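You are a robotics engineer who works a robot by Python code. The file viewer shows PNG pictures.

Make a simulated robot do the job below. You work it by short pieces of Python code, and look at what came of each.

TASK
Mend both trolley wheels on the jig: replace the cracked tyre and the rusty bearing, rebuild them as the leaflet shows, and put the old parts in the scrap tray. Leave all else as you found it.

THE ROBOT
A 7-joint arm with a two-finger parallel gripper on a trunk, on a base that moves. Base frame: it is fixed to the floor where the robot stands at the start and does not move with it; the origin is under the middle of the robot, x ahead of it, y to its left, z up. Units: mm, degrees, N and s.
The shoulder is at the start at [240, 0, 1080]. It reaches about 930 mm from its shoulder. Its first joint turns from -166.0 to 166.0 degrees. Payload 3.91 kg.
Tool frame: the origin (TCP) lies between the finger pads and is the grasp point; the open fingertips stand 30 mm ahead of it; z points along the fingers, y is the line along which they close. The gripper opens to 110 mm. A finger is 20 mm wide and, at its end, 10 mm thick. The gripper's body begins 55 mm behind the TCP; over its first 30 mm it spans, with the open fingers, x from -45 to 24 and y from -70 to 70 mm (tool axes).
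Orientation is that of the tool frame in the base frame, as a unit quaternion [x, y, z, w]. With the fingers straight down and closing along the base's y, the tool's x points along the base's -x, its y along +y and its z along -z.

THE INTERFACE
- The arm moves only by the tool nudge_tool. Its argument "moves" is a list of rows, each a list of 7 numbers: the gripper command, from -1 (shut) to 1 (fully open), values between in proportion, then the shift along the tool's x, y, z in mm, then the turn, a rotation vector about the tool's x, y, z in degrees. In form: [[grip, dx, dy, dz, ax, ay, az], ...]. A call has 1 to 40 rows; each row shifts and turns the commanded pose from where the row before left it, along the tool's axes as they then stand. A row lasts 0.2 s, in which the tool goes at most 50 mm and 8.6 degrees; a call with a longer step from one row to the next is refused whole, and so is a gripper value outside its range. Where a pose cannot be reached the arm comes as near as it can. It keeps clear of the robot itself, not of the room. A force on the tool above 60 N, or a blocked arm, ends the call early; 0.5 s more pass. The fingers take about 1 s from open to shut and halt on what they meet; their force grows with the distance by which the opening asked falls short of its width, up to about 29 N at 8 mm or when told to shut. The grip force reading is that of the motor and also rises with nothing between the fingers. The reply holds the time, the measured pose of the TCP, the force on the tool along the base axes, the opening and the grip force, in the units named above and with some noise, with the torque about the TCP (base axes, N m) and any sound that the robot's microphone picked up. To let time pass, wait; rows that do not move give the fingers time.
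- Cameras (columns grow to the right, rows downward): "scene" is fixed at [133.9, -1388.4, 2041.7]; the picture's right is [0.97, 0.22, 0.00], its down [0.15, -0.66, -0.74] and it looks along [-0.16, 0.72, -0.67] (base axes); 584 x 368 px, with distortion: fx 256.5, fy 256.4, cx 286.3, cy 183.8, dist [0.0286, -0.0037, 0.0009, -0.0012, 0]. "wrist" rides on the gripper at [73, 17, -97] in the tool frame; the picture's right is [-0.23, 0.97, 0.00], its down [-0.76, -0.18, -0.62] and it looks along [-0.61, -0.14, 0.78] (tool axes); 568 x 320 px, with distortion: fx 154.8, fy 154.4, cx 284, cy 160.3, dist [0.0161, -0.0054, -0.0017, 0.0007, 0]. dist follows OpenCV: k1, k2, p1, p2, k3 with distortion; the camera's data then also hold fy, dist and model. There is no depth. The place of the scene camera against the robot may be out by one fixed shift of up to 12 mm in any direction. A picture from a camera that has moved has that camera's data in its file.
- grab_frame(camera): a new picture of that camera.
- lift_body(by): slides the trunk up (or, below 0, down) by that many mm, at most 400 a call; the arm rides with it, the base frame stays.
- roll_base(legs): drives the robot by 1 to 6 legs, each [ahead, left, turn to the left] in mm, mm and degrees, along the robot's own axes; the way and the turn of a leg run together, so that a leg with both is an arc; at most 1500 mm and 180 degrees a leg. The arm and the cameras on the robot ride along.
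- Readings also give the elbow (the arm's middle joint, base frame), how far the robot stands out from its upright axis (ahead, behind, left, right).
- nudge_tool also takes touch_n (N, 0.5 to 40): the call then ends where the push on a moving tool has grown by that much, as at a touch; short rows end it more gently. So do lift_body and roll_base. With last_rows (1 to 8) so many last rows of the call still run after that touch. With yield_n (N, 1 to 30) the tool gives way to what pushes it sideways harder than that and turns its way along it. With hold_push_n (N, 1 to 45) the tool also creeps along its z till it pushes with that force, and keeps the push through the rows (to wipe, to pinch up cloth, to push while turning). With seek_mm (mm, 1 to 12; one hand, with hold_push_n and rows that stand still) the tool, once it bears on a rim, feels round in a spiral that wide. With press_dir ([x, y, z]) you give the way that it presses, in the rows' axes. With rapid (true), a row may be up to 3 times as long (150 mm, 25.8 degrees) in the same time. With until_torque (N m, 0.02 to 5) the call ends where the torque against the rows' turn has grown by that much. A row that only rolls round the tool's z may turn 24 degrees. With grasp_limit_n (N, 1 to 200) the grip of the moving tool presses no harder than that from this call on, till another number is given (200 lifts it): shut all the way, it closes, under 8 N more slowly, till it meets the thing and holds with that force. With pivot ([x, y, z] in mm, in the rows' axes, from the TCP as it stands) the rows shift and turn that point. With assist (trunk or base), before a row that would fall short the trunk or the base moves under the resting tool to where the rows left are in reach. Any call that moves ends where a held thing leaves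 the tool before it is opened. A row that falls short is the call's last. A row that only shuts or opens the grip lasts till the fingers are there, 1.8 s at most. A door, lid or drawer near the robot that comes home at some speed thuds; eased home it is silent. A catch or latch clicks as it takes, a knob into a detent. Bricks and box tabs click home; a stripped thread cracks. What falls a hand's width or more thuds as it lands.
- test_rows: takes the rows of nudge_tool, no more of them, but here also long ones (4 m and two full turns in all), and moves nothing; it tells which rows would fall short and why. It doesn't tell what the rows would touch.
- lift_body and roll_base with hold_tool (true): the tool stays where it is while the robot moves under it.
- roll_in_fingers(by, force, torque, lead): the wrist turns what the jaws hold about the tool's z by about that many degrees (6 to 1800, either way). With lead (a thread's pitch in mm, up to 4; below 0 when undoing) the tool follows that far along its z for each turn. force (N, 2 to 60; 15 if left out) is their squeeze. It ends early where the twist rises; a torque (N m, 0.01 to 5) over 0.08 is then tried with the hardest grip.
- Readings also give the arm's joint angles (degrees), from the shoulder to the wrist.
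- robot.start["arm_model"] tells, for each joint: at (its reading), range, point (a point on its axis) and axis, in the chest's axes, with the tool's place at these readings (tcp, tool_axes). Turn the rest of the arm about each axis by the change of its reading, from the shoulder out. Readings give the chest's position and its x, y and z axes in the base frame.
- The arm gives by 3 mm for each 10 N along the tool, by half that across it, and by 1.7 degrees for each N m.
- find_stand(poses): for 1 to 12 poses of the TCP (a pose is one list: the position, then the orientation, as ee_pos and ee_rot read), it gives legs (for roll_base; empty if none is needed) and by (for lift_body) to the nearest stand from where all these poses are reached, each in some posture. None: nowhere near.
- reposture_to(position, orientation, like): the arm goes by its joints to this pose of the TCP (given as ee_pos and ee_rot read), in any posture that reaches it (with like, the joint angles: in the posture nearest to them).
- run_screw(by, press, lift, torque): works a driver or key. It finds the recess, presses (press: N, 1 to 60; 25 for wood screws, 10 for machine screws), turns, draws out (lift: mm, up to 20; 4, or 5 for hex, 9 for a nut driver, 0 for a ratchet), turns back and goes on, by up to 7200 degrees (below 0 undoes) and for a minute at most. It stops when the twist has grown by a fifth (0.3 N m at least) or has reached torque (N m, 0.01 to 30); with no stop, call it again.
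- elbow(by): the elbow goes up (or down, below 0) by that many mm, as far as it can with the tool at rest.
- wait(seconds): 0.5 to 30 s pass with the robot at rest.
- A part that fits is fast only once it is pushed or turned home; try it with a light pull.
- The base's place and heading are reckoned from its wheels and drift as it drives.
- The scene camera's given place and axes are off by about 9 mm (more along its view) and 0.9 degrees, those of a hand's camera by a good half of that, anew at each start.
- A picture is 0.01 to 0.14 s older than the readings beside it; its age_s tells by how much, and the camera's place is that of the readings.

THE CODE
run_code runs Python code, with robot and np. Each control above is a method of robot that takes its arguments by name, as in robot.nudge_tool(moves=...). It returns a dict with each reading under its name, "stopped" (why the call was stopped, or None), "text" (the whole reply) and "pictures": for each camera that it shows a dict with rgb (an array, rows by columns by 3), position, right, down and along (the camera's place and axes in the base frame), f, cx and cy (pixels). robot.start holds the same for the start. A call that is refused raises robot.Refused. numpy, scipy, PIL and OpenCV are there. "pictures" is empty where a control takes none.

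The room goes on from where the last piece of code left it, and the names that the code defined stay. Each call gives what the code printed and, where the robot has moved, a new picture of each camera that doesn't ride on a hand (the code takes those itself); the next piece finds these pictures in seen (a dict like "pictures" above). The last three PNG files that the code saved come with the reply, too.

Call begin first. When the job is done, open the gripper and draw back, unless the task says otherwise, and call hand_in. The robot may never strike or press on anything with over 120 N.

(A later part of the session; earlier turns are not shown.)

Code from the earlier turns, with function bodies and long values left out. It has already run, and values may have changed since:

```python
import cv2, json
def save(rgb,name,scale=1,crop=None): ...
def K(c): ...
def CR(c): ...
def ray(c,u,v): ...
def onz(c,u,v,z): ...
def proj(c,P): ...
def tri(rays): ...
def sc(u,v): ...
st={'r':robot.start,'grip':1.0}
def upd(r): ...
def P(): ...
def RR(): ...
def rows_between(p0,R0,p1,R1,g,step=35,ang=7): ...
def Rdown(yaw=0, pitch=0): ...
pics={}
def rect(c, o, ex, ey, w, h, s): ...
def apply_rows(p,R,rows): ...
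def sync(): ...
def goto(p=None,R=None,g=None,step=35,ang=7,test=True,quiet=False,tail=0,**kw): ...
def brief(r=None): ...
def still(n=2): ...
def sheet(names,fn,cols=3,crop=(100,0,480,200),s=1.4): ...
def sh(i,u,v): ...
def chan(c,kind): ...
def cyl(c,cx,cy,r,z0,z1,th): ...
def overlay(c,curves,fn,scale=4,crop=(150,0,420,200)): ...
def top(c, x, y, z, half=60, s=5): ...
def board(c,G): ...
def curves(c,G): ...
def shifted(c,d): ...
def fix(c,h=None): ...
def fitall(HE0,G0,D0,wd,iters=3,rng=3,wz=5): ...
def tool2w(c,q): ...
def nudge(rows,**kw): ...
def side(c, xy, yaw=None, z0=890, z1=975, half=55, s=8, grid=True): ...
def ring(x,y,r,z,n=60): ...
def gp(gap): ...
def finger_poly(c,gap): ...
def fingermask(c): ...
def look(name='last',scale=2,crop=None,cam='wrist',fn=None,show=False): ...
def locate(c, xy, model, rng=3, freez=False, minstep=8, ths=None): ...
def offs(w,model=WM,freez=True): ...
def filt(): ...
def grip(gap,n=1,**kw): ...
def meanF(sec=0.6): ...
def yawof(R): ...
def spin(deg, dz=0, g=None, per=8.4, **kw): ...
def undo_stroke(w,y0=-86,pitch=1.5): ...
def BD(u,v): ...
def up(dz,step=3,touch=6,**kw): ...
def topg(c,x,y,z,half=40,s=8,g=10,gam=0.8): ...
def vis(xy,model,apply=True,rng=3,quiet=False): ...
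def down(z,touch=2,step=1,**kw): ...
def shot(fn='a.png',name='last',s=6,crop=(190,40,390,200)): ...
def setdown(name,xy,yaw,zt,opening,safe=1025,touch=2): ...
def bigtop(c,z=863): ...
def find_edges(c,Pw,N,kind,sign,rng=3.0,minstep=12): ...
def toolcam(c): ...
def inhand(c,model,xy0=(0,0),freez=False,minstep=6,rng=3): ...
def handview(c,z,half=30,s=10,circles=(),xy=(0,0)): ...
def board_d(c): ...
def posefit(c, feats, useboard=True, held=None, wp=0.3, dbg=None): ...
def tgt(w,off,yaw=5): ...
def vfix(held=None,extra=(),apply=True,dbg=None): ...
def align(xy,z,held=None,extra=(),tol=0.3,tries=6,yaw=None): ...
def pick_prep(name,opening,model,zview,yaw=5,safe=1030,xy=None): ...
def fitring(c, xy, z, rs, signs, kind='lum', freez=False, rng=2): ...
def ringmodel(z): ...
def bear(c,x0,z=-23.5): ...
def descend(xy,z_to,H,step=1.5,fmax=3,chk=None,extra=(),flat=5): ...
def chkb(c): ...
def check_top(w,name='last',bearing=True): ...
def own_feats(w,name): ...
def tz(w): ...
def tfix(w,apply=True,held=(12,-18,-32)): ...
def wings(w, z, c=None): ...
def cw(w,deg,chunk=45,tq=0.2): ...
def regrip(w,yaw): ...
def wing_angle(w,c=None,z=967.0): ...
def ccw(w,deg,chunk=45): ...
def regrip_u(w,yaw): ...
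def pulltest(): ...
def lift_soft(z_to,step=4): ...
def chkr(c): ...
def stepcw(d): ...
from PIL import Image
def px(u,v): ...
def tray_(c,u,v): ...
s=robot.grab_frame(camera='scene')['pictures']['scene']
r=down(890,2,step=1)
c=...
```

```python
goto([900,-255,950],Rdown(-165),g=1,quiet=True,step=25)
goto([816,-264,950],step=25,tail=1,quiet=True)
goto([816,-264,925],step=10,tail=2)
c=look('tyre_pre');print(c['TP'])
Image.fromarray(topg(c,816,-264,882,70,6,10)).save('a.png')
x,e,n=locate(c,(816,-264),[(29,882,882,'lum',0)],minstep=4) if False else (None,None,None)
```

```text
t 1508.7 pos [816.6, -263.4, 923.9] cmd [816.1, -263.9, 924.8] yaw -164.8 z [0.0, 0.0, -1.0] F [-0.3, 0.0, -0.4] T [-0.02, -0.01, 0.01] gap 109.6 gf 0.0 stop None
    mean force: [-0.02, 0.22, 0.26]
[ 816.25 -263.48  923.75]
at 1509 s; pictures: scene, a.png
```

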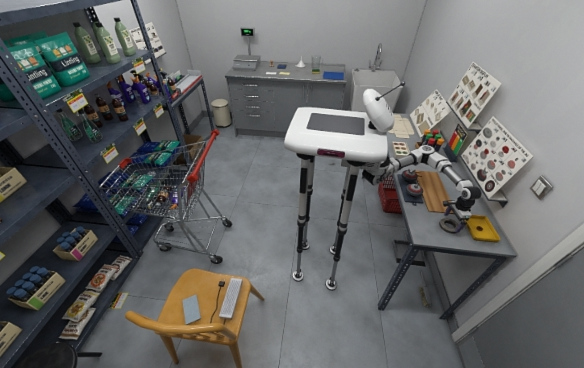

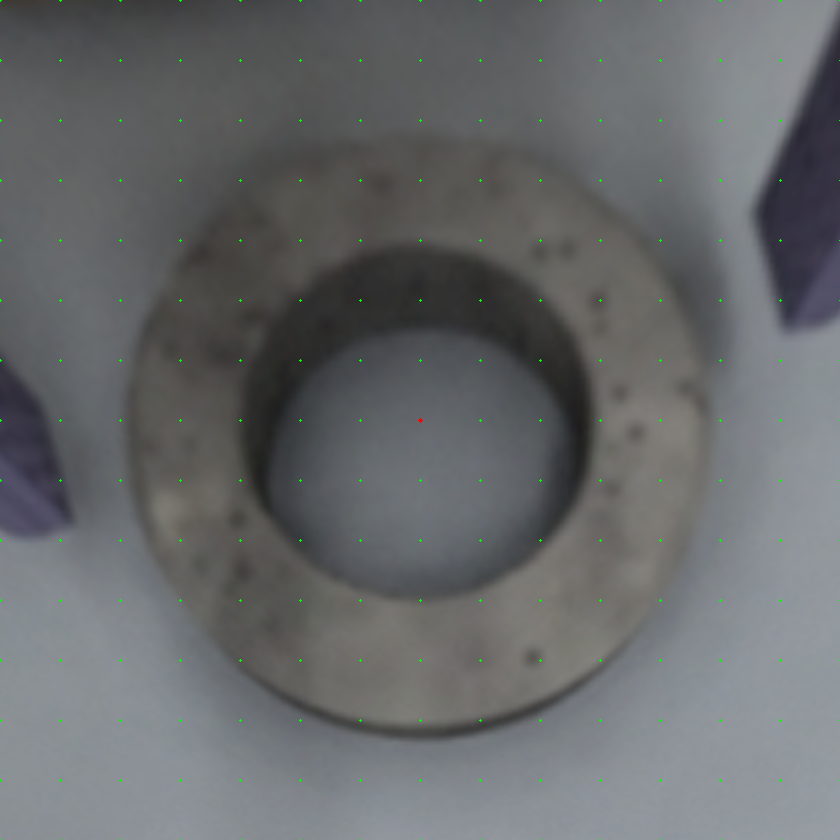

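```python
r=goto([815.7,-263.8,895],step=3,touch_n=3,test=False)
if not r['stopped'] or st['cp'][2]<898:
    grip(0,2);brief()
    goto(st['cp']+[0,0,12],step=4,test=False,quiet=True)
    goto([*st['cp'][:2],945],step=12,tail=2)
    c=look('tyre_held');print(c['TP'])
    zt=c['TP'][2]-12
    Image.fromarray(topg(c,*c['TP'][:2],zt,70,6,10)).save('a.png')
```

```text
t 1511.1 pos [816.2, -264.9, 894.6] cmd [815.8, -263.9, 894.9] yaw -164.8 z [0.0, -0.002, -1.0] F [-0.1, 0.2, 0.2] T [0.0, 0.0, -0.01] gap 109.6 gf 0.1 stop None
t 1512.3 pos [816.2, -265.1, 894.5] cmd [815.8, -263.9, 894.9] yaw -164.8 z [0.0, 0.0, -1.0] F [0.6, 0.3, -0.3] T [-0.02, -0.06, -0.02] gap 97.8 gf 28.7 stop None
    mean force: [0.14, 0.2, -0.23]
t 1514.6 pos [815.6, -263.8, 945.0] cmd [815.9, -264.0, 945.0] yaw -164.8 z [0.0, 0.0, -1.0] F [0.2, -0.4, -0.6] T [0.03, 0.02, 0.02] gap 97.8 gf 28.7 stop None
    mean force: [-0.15, 0.19, -1.03]
[ 816.18 -263.45  944.81]
at 1515 s; pictures: scene, a.png
```

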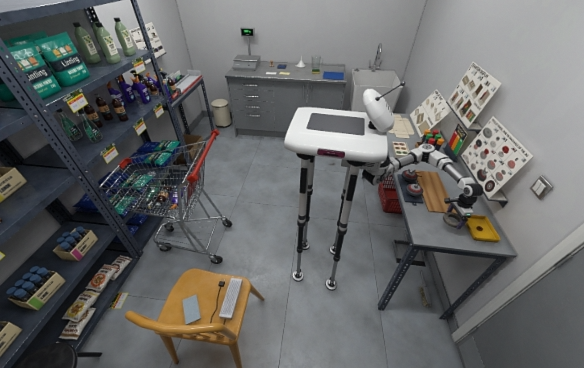

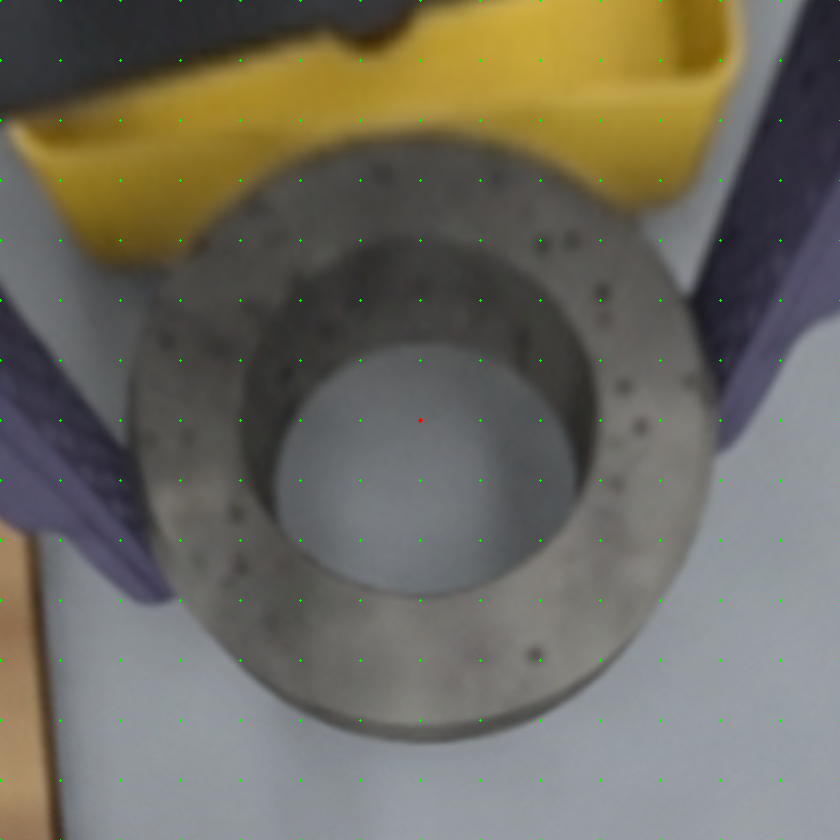

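```python
goto([920,-250,942],step=22,quiet=True)
r=goto([976.5,-244.7,938],step=10,touch_n=5,tail=2)
c=look('tyre_over');print(c['TP'])
Image.fromarray(topg(c,976.5,-244.5,889,110,4,10)).save('a.png')
```

```text
t 1518.9 pos [976.8, -245.7, 936.7] cmd [976.5, -244.8, 937.9] yaw -164.8 z [0.002, -0.002, -1.0] F [-0.6, 0.0, -1.2] T [-0.01, -0.05, -0.03] gap 97.8 gf 28.4 stop None
    mean force: [0.28, 0.17, -1.44]
[ 976.25 -245.79  936.65]
at 1519 s; pictures: scene, a.png
```

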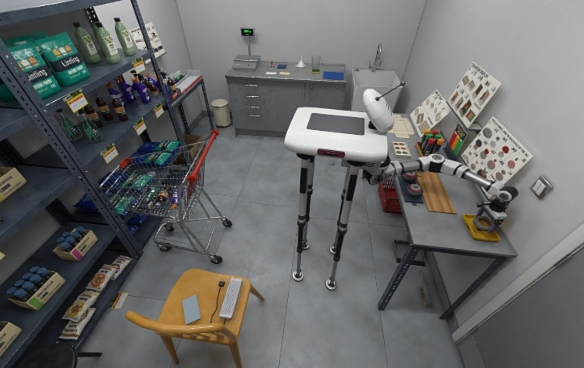

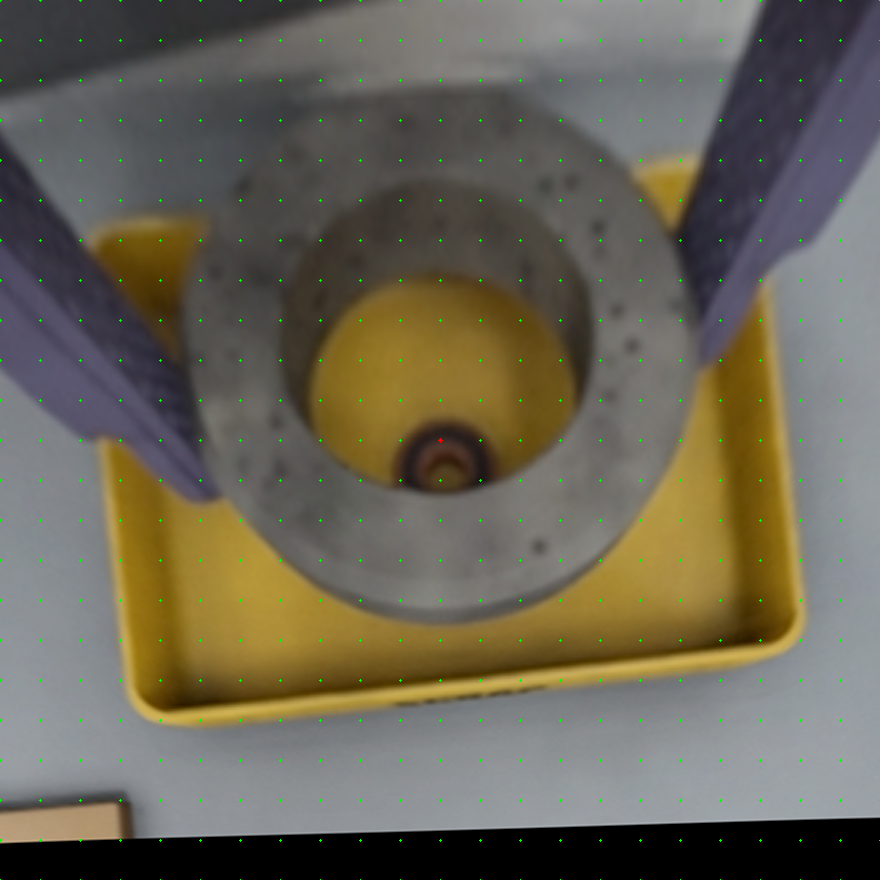

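```python
r=goto([976.8,-244.5,903],step=3,touch_n=2.5,test=False)
if not r['stopped']:
    r=down(891,2,step=1)
c=look('tyre_down')
print(st['cp'],c['TP'])
if r['stopped'] and st['cp'][2]<900:
    grip(110,2);brief()
    goto([*st['cp'][:2],945],step=6,tail=1,touch_n=4)
    c=look('tyre_rest')
Image.fromarray(topg(c,976.5,-244.5,886,110,4,10)).save('a.png')
```

```text
t 1521.8 pos [977.0, -246.5, 902.0] cmd [976.8, -244.7, 902.9] yaw -164.8 z [0.002, -0.002, -1.0] F [0.2, 0.0, -1.1] T [0.01, -0.02, 0.03] gap 97.8 gf 28.6 stop None
t 1524.0 pos [976.9, -245.7, 897.7] cmd [976.8, -244.7, 897.7] yaw -164.8 z [0.002, -0.002, -1.0] F [-0.5, 0.4, 0.3] T [-0.05, -0.01, -0.04] gap 97.8 gf 28.5 stop stopped in row 8: the force on the tool changed by as much as was asked; the commanded pose now lies on the row's line, as far along as the tool got
    stopped in row 8: the force on the tool changed by as much as was asked; the commanded pose now lies on the row's line, as far along as the tool got
[ 976.82 -244.69  897.7 ] [ 976.78 -245.02  897.37]
t 1525.0 pos [977.0, -245.6, 897.7] cmd [976.9, -244.9, 897.7] yaw -164.8 z [0.002, -0.002, -1.0] F [0.4, 0.5, 0.3] T [0.03, 0.0, -0.03] gap 110.0 gf 0.1 stop None
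    mean force: [-0.17, -0.12, -0.16]
t 1527.5 pos [977.0, -246.1, 941.8] cmd [976.9, -245.2, 944.3] yaw -164.8 z [0.002, -0.002, -1.0] F [-0.5, -0.9, 0.1] T [0.0, 0.04, 0.0] gap 110.0 gf 0.2 stop None
at 1528 s; pictures: scene, a.png
```

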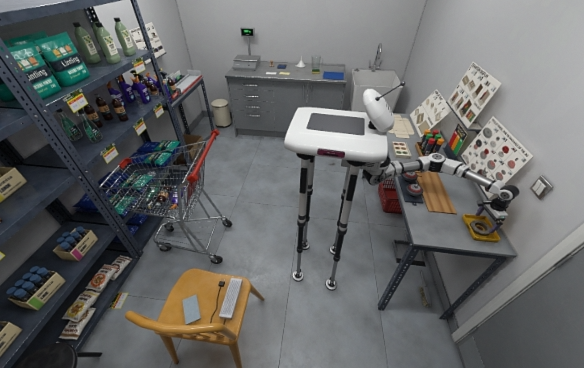

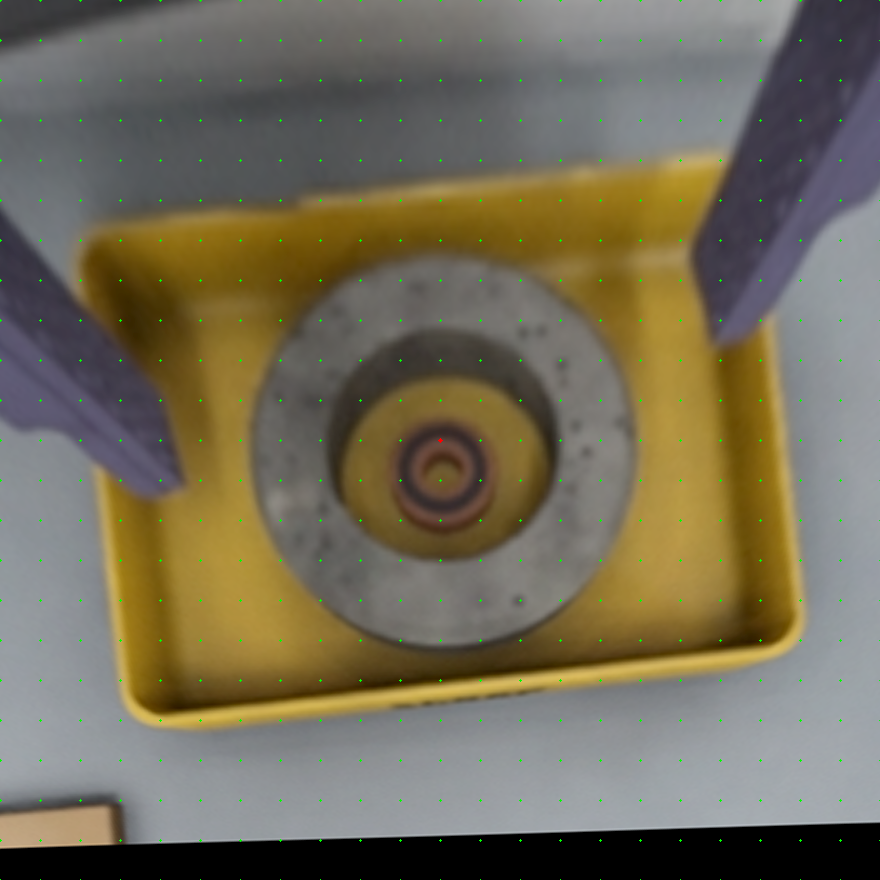

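```python
goto([880,-255,965],step=20,quiet=True)
goto([800,-220,1060],Rdown(-175),quiet=True)
goto([740,20,1080],Rdown(-175),tail=2)
c=look('final1');save(c['rgb'],'a.png',3,(60,0,500,320))
print([k for k in pics.keys()][:40])
```

```text
t 1532.4 pos [740.6, 21.2, 1081.3] cmd [740.1, 20.2, 1080.2] yaw -175.3 z [-0.0, 0.002, -1.0] F [0.1, -0.7, -0.8] T [0.02, 0.01, 0.02] gap 110.0 gf 0.1 stop None
    mean force: [-0.33, 0.09, 0.05]
['w1', 'w2', 'l1', 'l2', 'l3', 'l4', 'l5', 'l6', 'c0', 'c1', 'c2', 'c3', 'c4', 'c5', 'c6', 'c7', 'c8', 'c9', 'c10', 'c11', 'c12', 'c13', 'nb1', 'nb2', 'r1', 'sA1', 'sB1', 'last', 'nutA_ref', 'nutA_held', 'nutA_down', 'nutA_free', 'sA3', 'axA0', 'axA1', 'axA2', 'axA3', 'washA_ref', 'washA_held', 'washA_rest']
at 1532 s; pictures: scene, a.png
```

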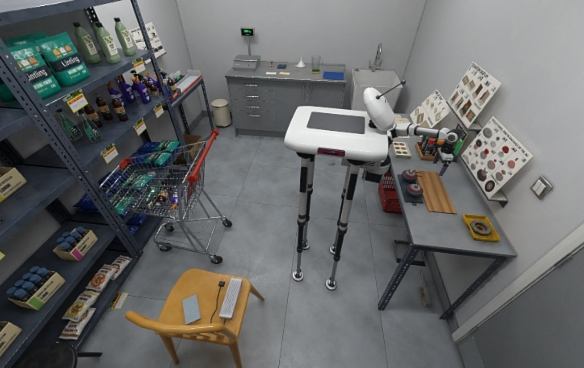

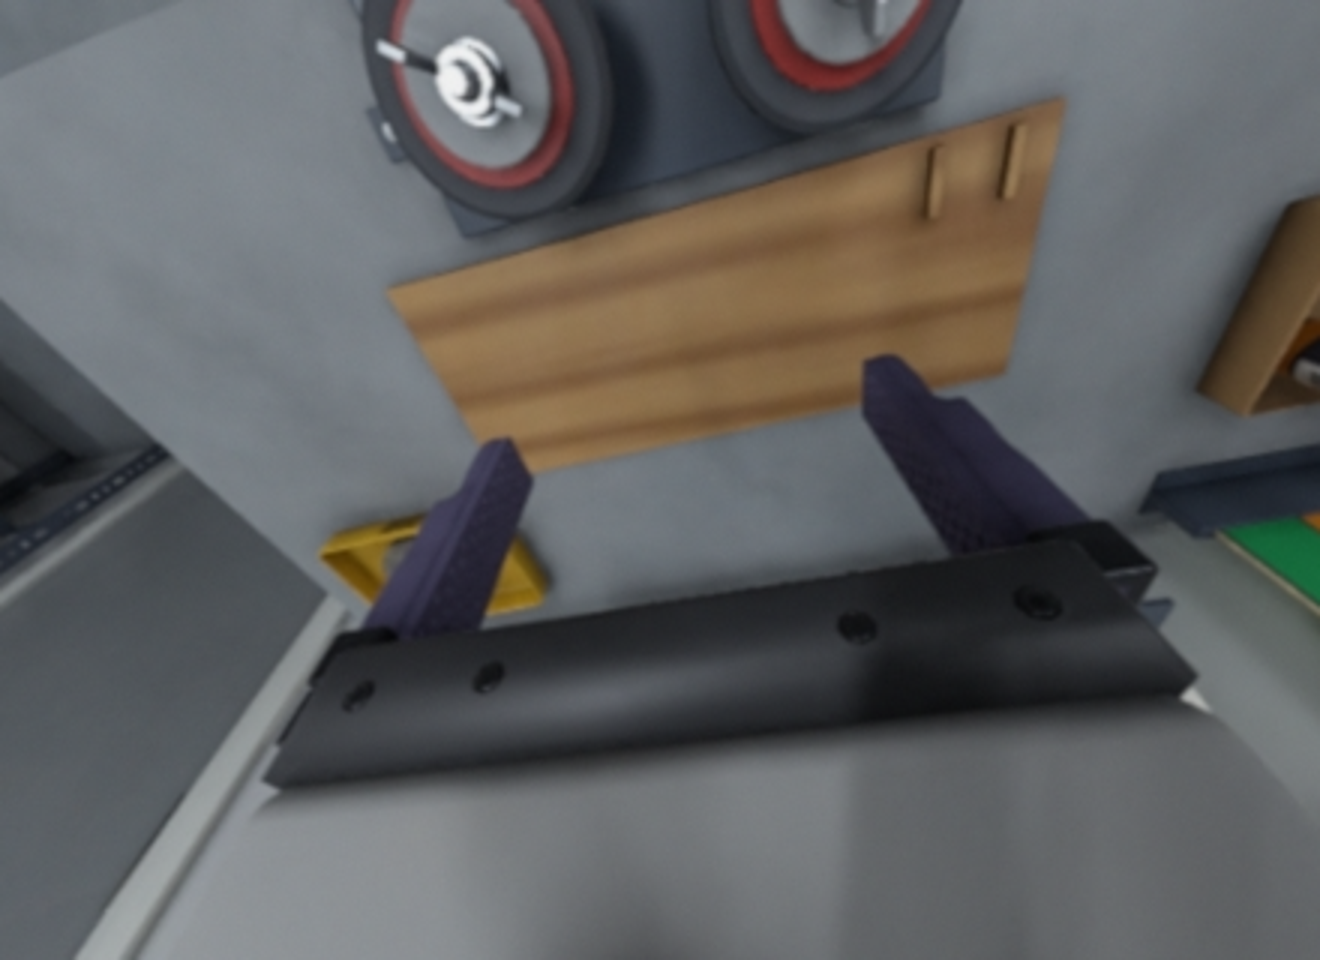

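```python
p0=np.array([989.9,-137.0,1005.4])
ey=np.array([-np.sin(np.radians(5)),np.cos(np.radians(5)),0])
s=robot.grab_frame(camera='scene')['pictures']['scene']
ims=[]
for k in ['l1','l2','l3','l4','l5','l6']:
    ims.append(np.rot90(pics[k]['rgb'],2))
big=np.concatenate([np.concatenate(ims[0:2],1),np.concatenate(ims[2:4],1),np.concatenate(ims[4:6],1)],0)
save(np.ascontiguousarray(big),'a.png',1.7,None)
for k in ['l1','l2','l3','l4','l5','l6']: print(k,np.round(pics[k]['position']),np.round(pics[k]['along'],2))
```

```text
l1 [ 718.   35. 1237.] [ 0.65  0.2  -0.73]
l2 [ 731.   34. 1319.] [ 0.71  0.2  -0.67]
l3 [ 817.  126. 1283.] [ 0.72  0.2  -0.67]
l4 [ 835.  -52. 1278.] [ 0.71  0.2  -0.68]
l5 [ 842.  -34. 1209.] [ 0.59  0.19 -0.79]
l6 [ 830.  139. 1210.] [ 0.59  0.19 -0.79]
at 1532 s; pictures: a.png
```

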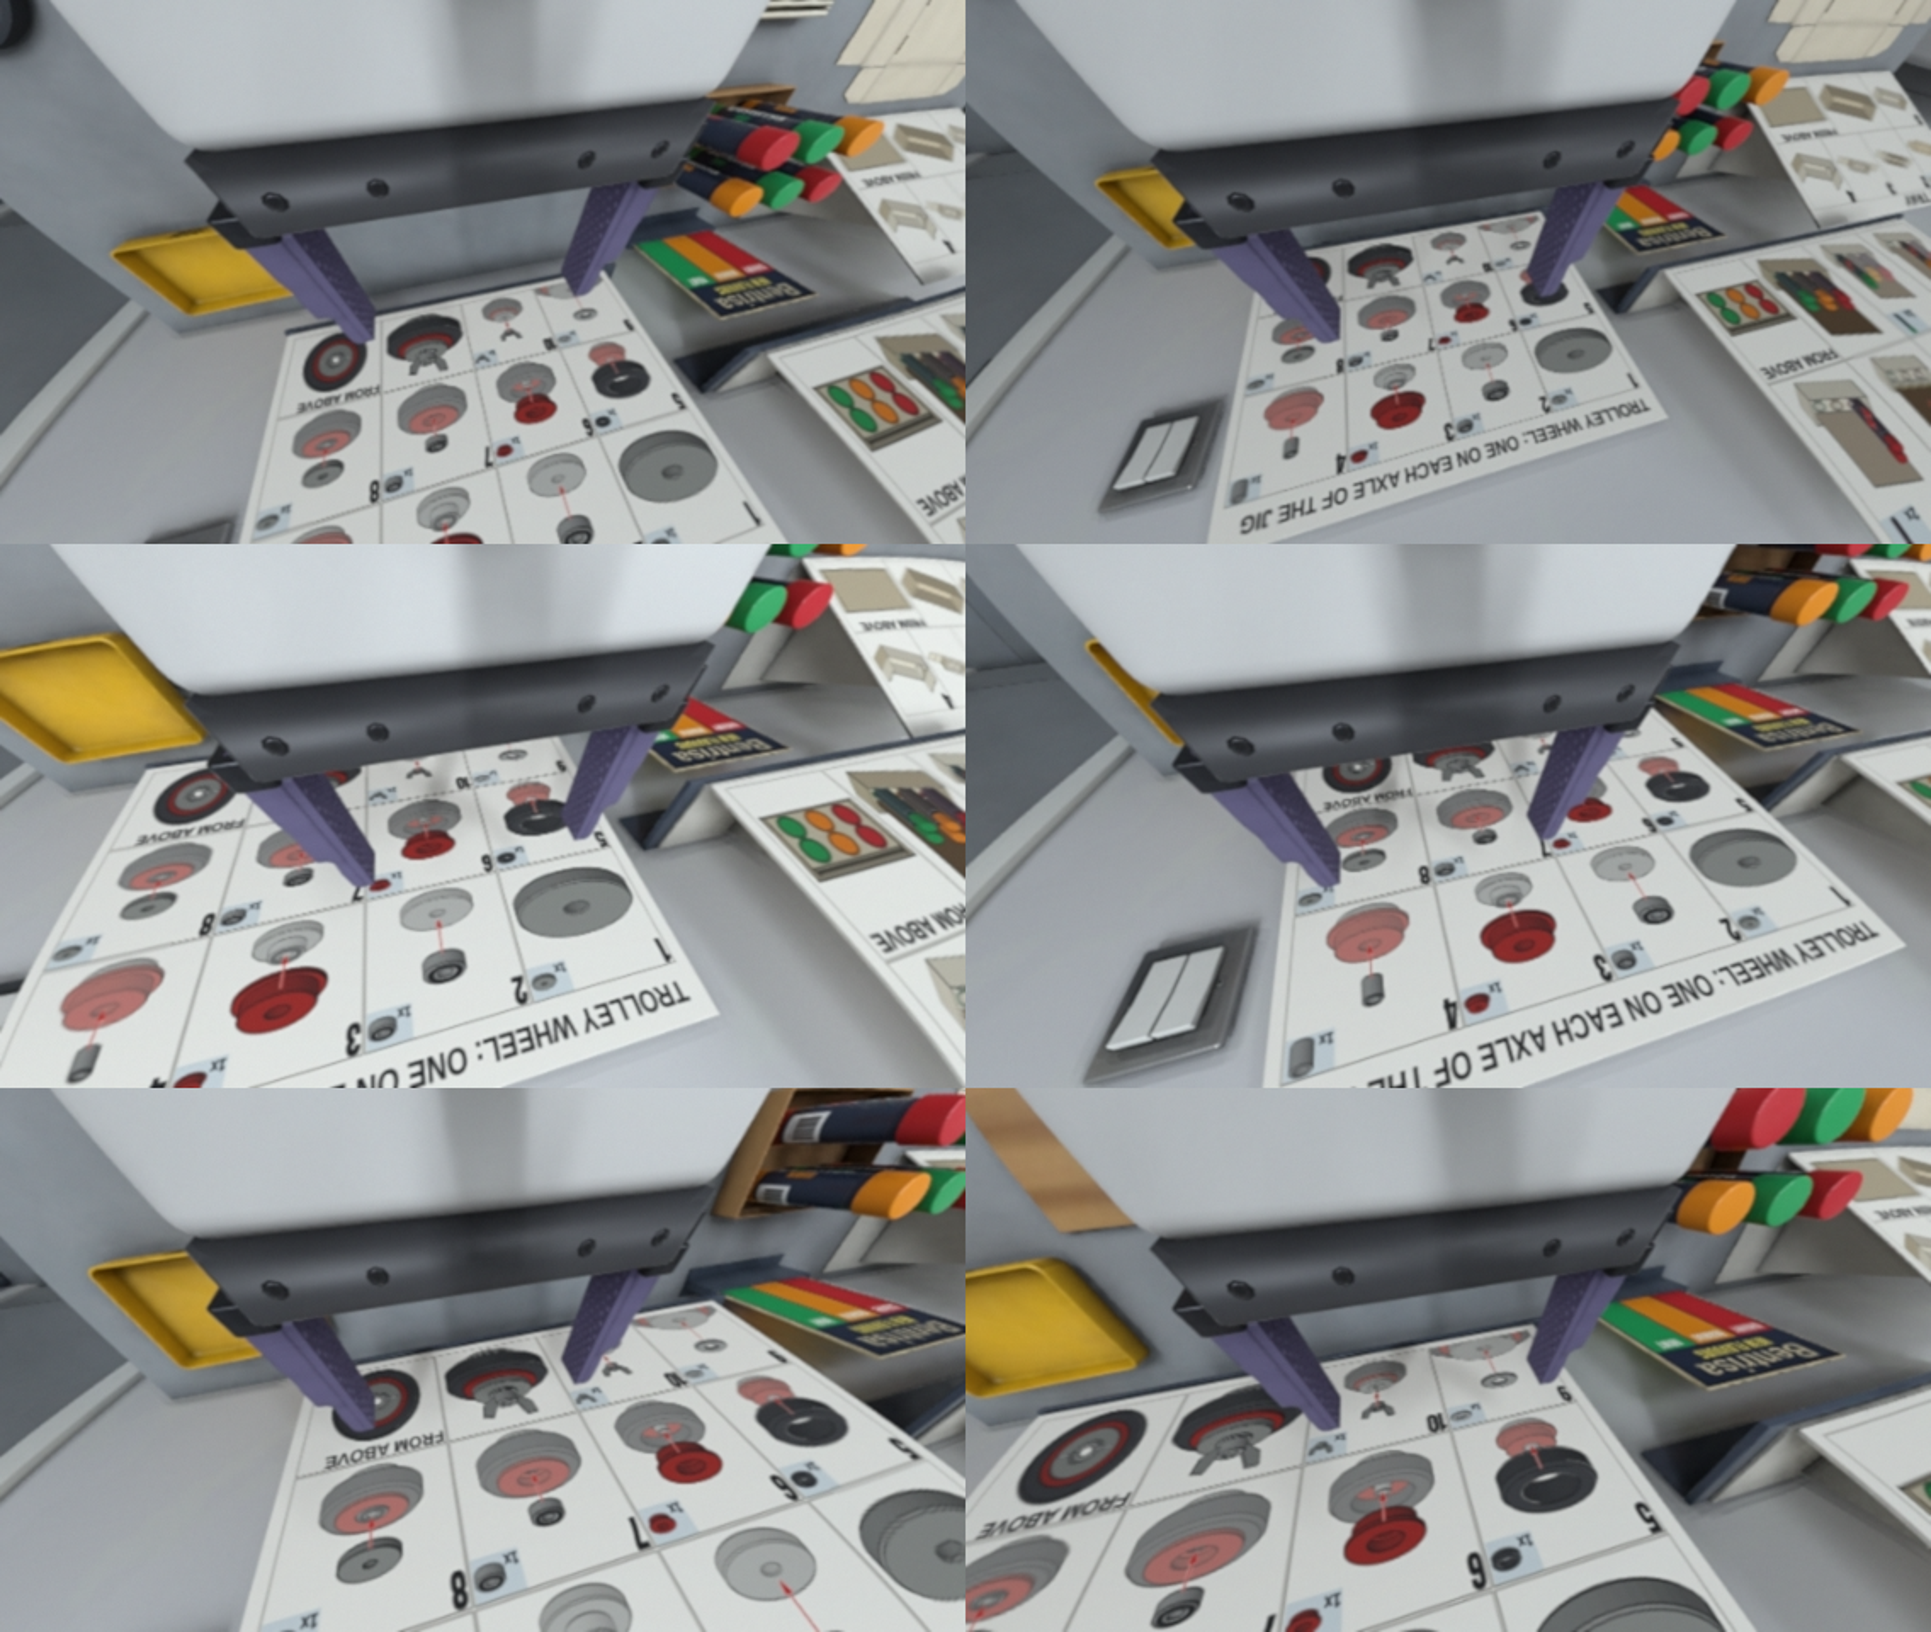

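```python
goto([740,-100,1085],Rdown(-175),tail=1,quiet=True)
r=upd(robot.roll_base(legs=[[-120,140,0]]));print(r['stopped'])
r=upd(robot.wait(seconds=1.0));sync();st['var']=1.0;brief()
goto([620,30,1070],Rdown(-175),tail=2)
c=look('final2');save(c['rgb'],'a.png',3,(60,0,500,320))
goto([480,190,1070],Rdown(-175),g=1,tail=2)
s=robot.grab_frame(camera='scene')['pictures']['scene']
s0=robot.start['pictures']['scene']['rgb']
d=np.abs(cv2.GaussianBlur(s['rgb'].astype(np.float32),(0,0),0.8)-cv2.GaussianBlur(s0.astype(np.float32),(0,0),0.8)).max(2)
dd=np.repeat(np.clip(d*5,0,255).astype(np.uint8)[...,None],3,2)
save(np.ascontiguousarray(np.concatenate([s0[40:300,250:584],s['rgb'][40:300,250:584]],1)),'b.png',2.8,None)
save(dd,'c.png',2,None)
```

```text
None
t 1536.5 pos [625.5, 41.0, 1084.8] cmd [625.5, 41.0, 1084.8] yaw -175.2 z [-0.0, 0.004, -1.0] F [-0.2, -0.1, -0.5] T [0.0, 0.0, -0.06] gap 110.0 gf 0.1 stop None
    mean force: [-0.2, -0.08, 0.06]
t 1537.4 pos [619.7, 30.9, 1071.1] cmd [619.8, 30.5, 1070.6] yaw -175.2 z [-0.0, 0.004, -1.0] F [0.0, 0.0, -0.4] T [-0.03, -0.01, -0.01] gap 110.0 gf 0.0 stop None
    mean force: [0.31, -0.36, -0.35]
t 1539.7 pos [478.7, 189.7, 1068.6] cmd [479.5, 189.9, 1069.5] yaw -174.8 z [0.004, -0.006, -1.0] F [-0.1, -0.7, -0.5] T [0.01, -0.01, 0.01] gap 110.0 gf 0.1 stop None
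    mean force: [-0.27, 0.16, -0.16]
at 1540 s; pictures: scene, a.png, b.png, c.png
```

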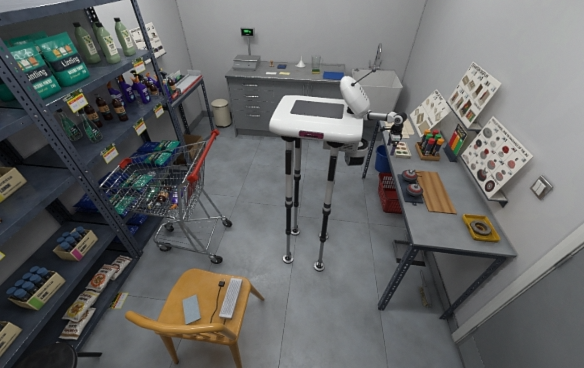

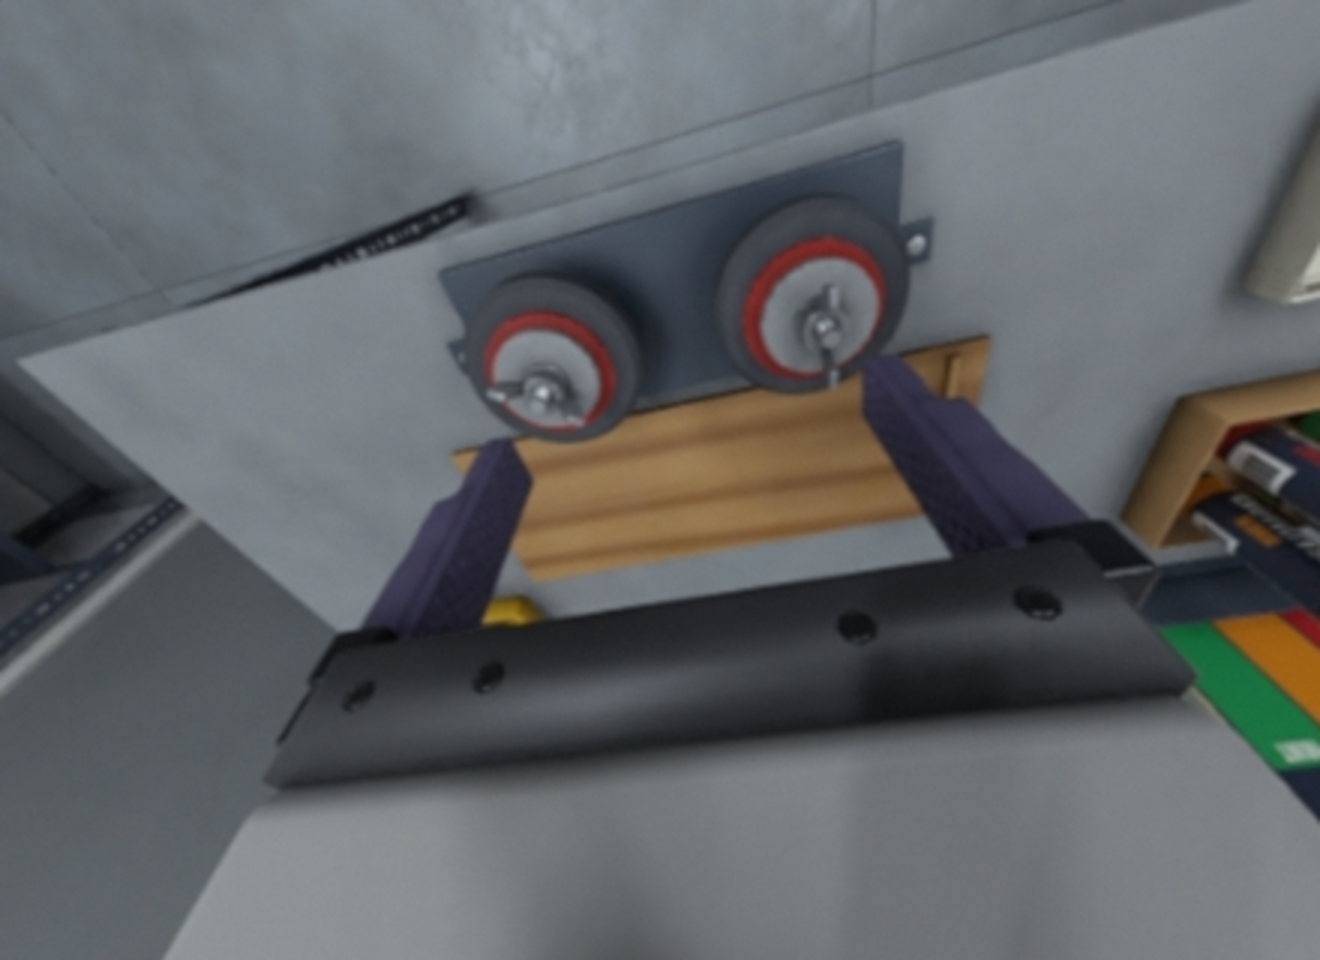

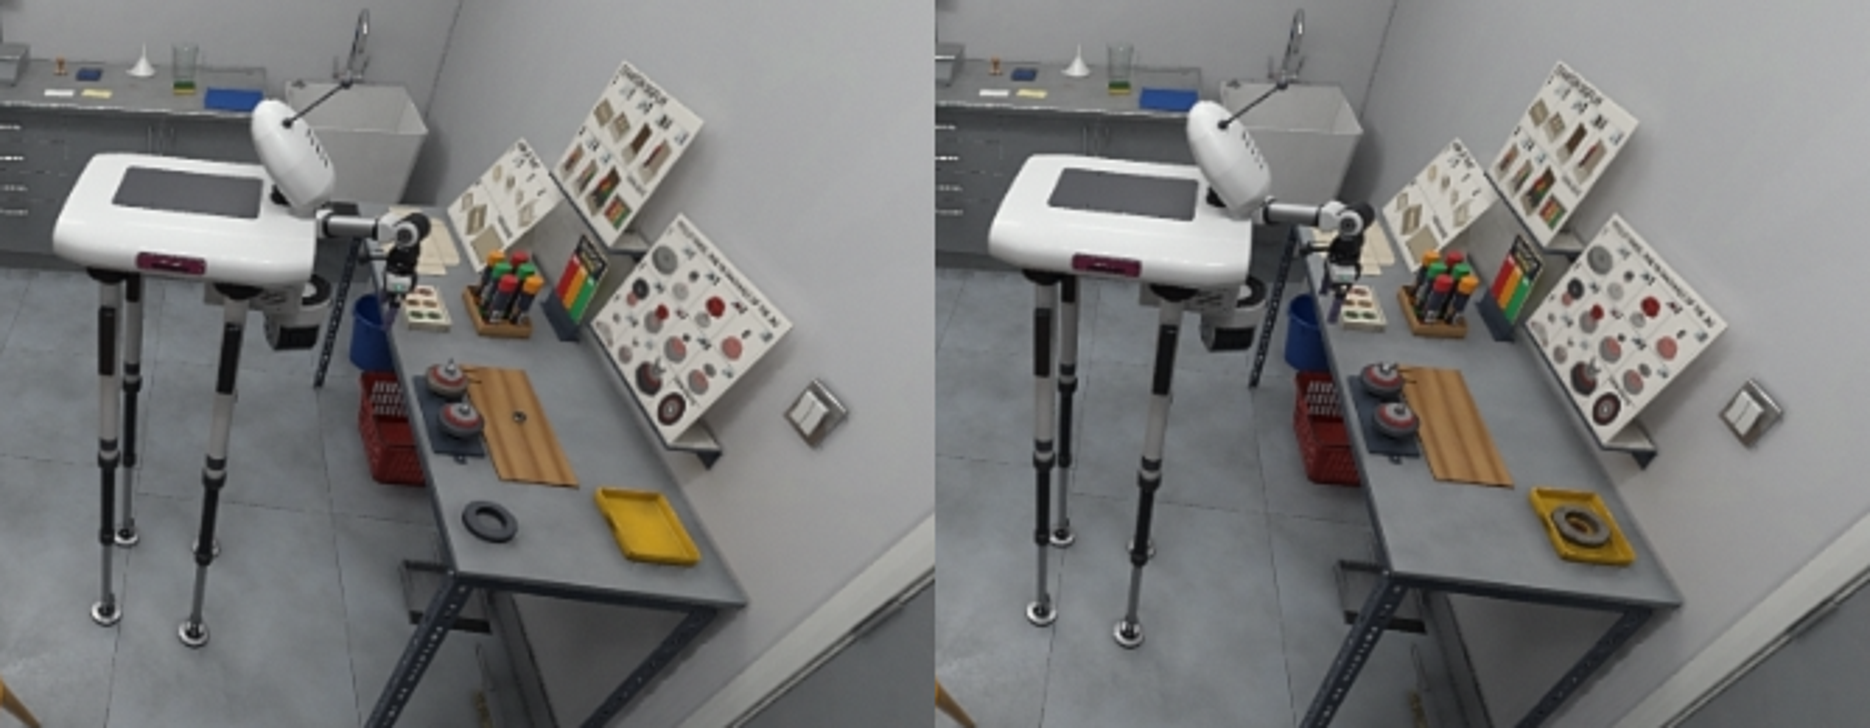

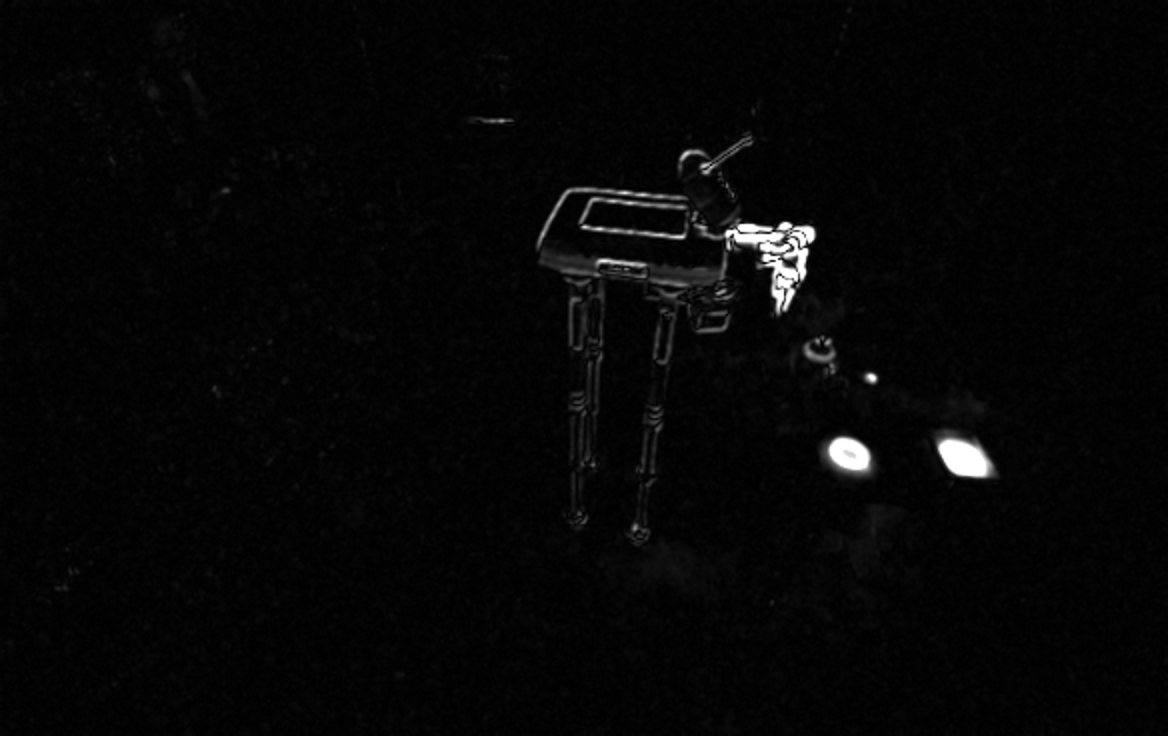

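Request:
hand_in()

```text
Handed in.
```

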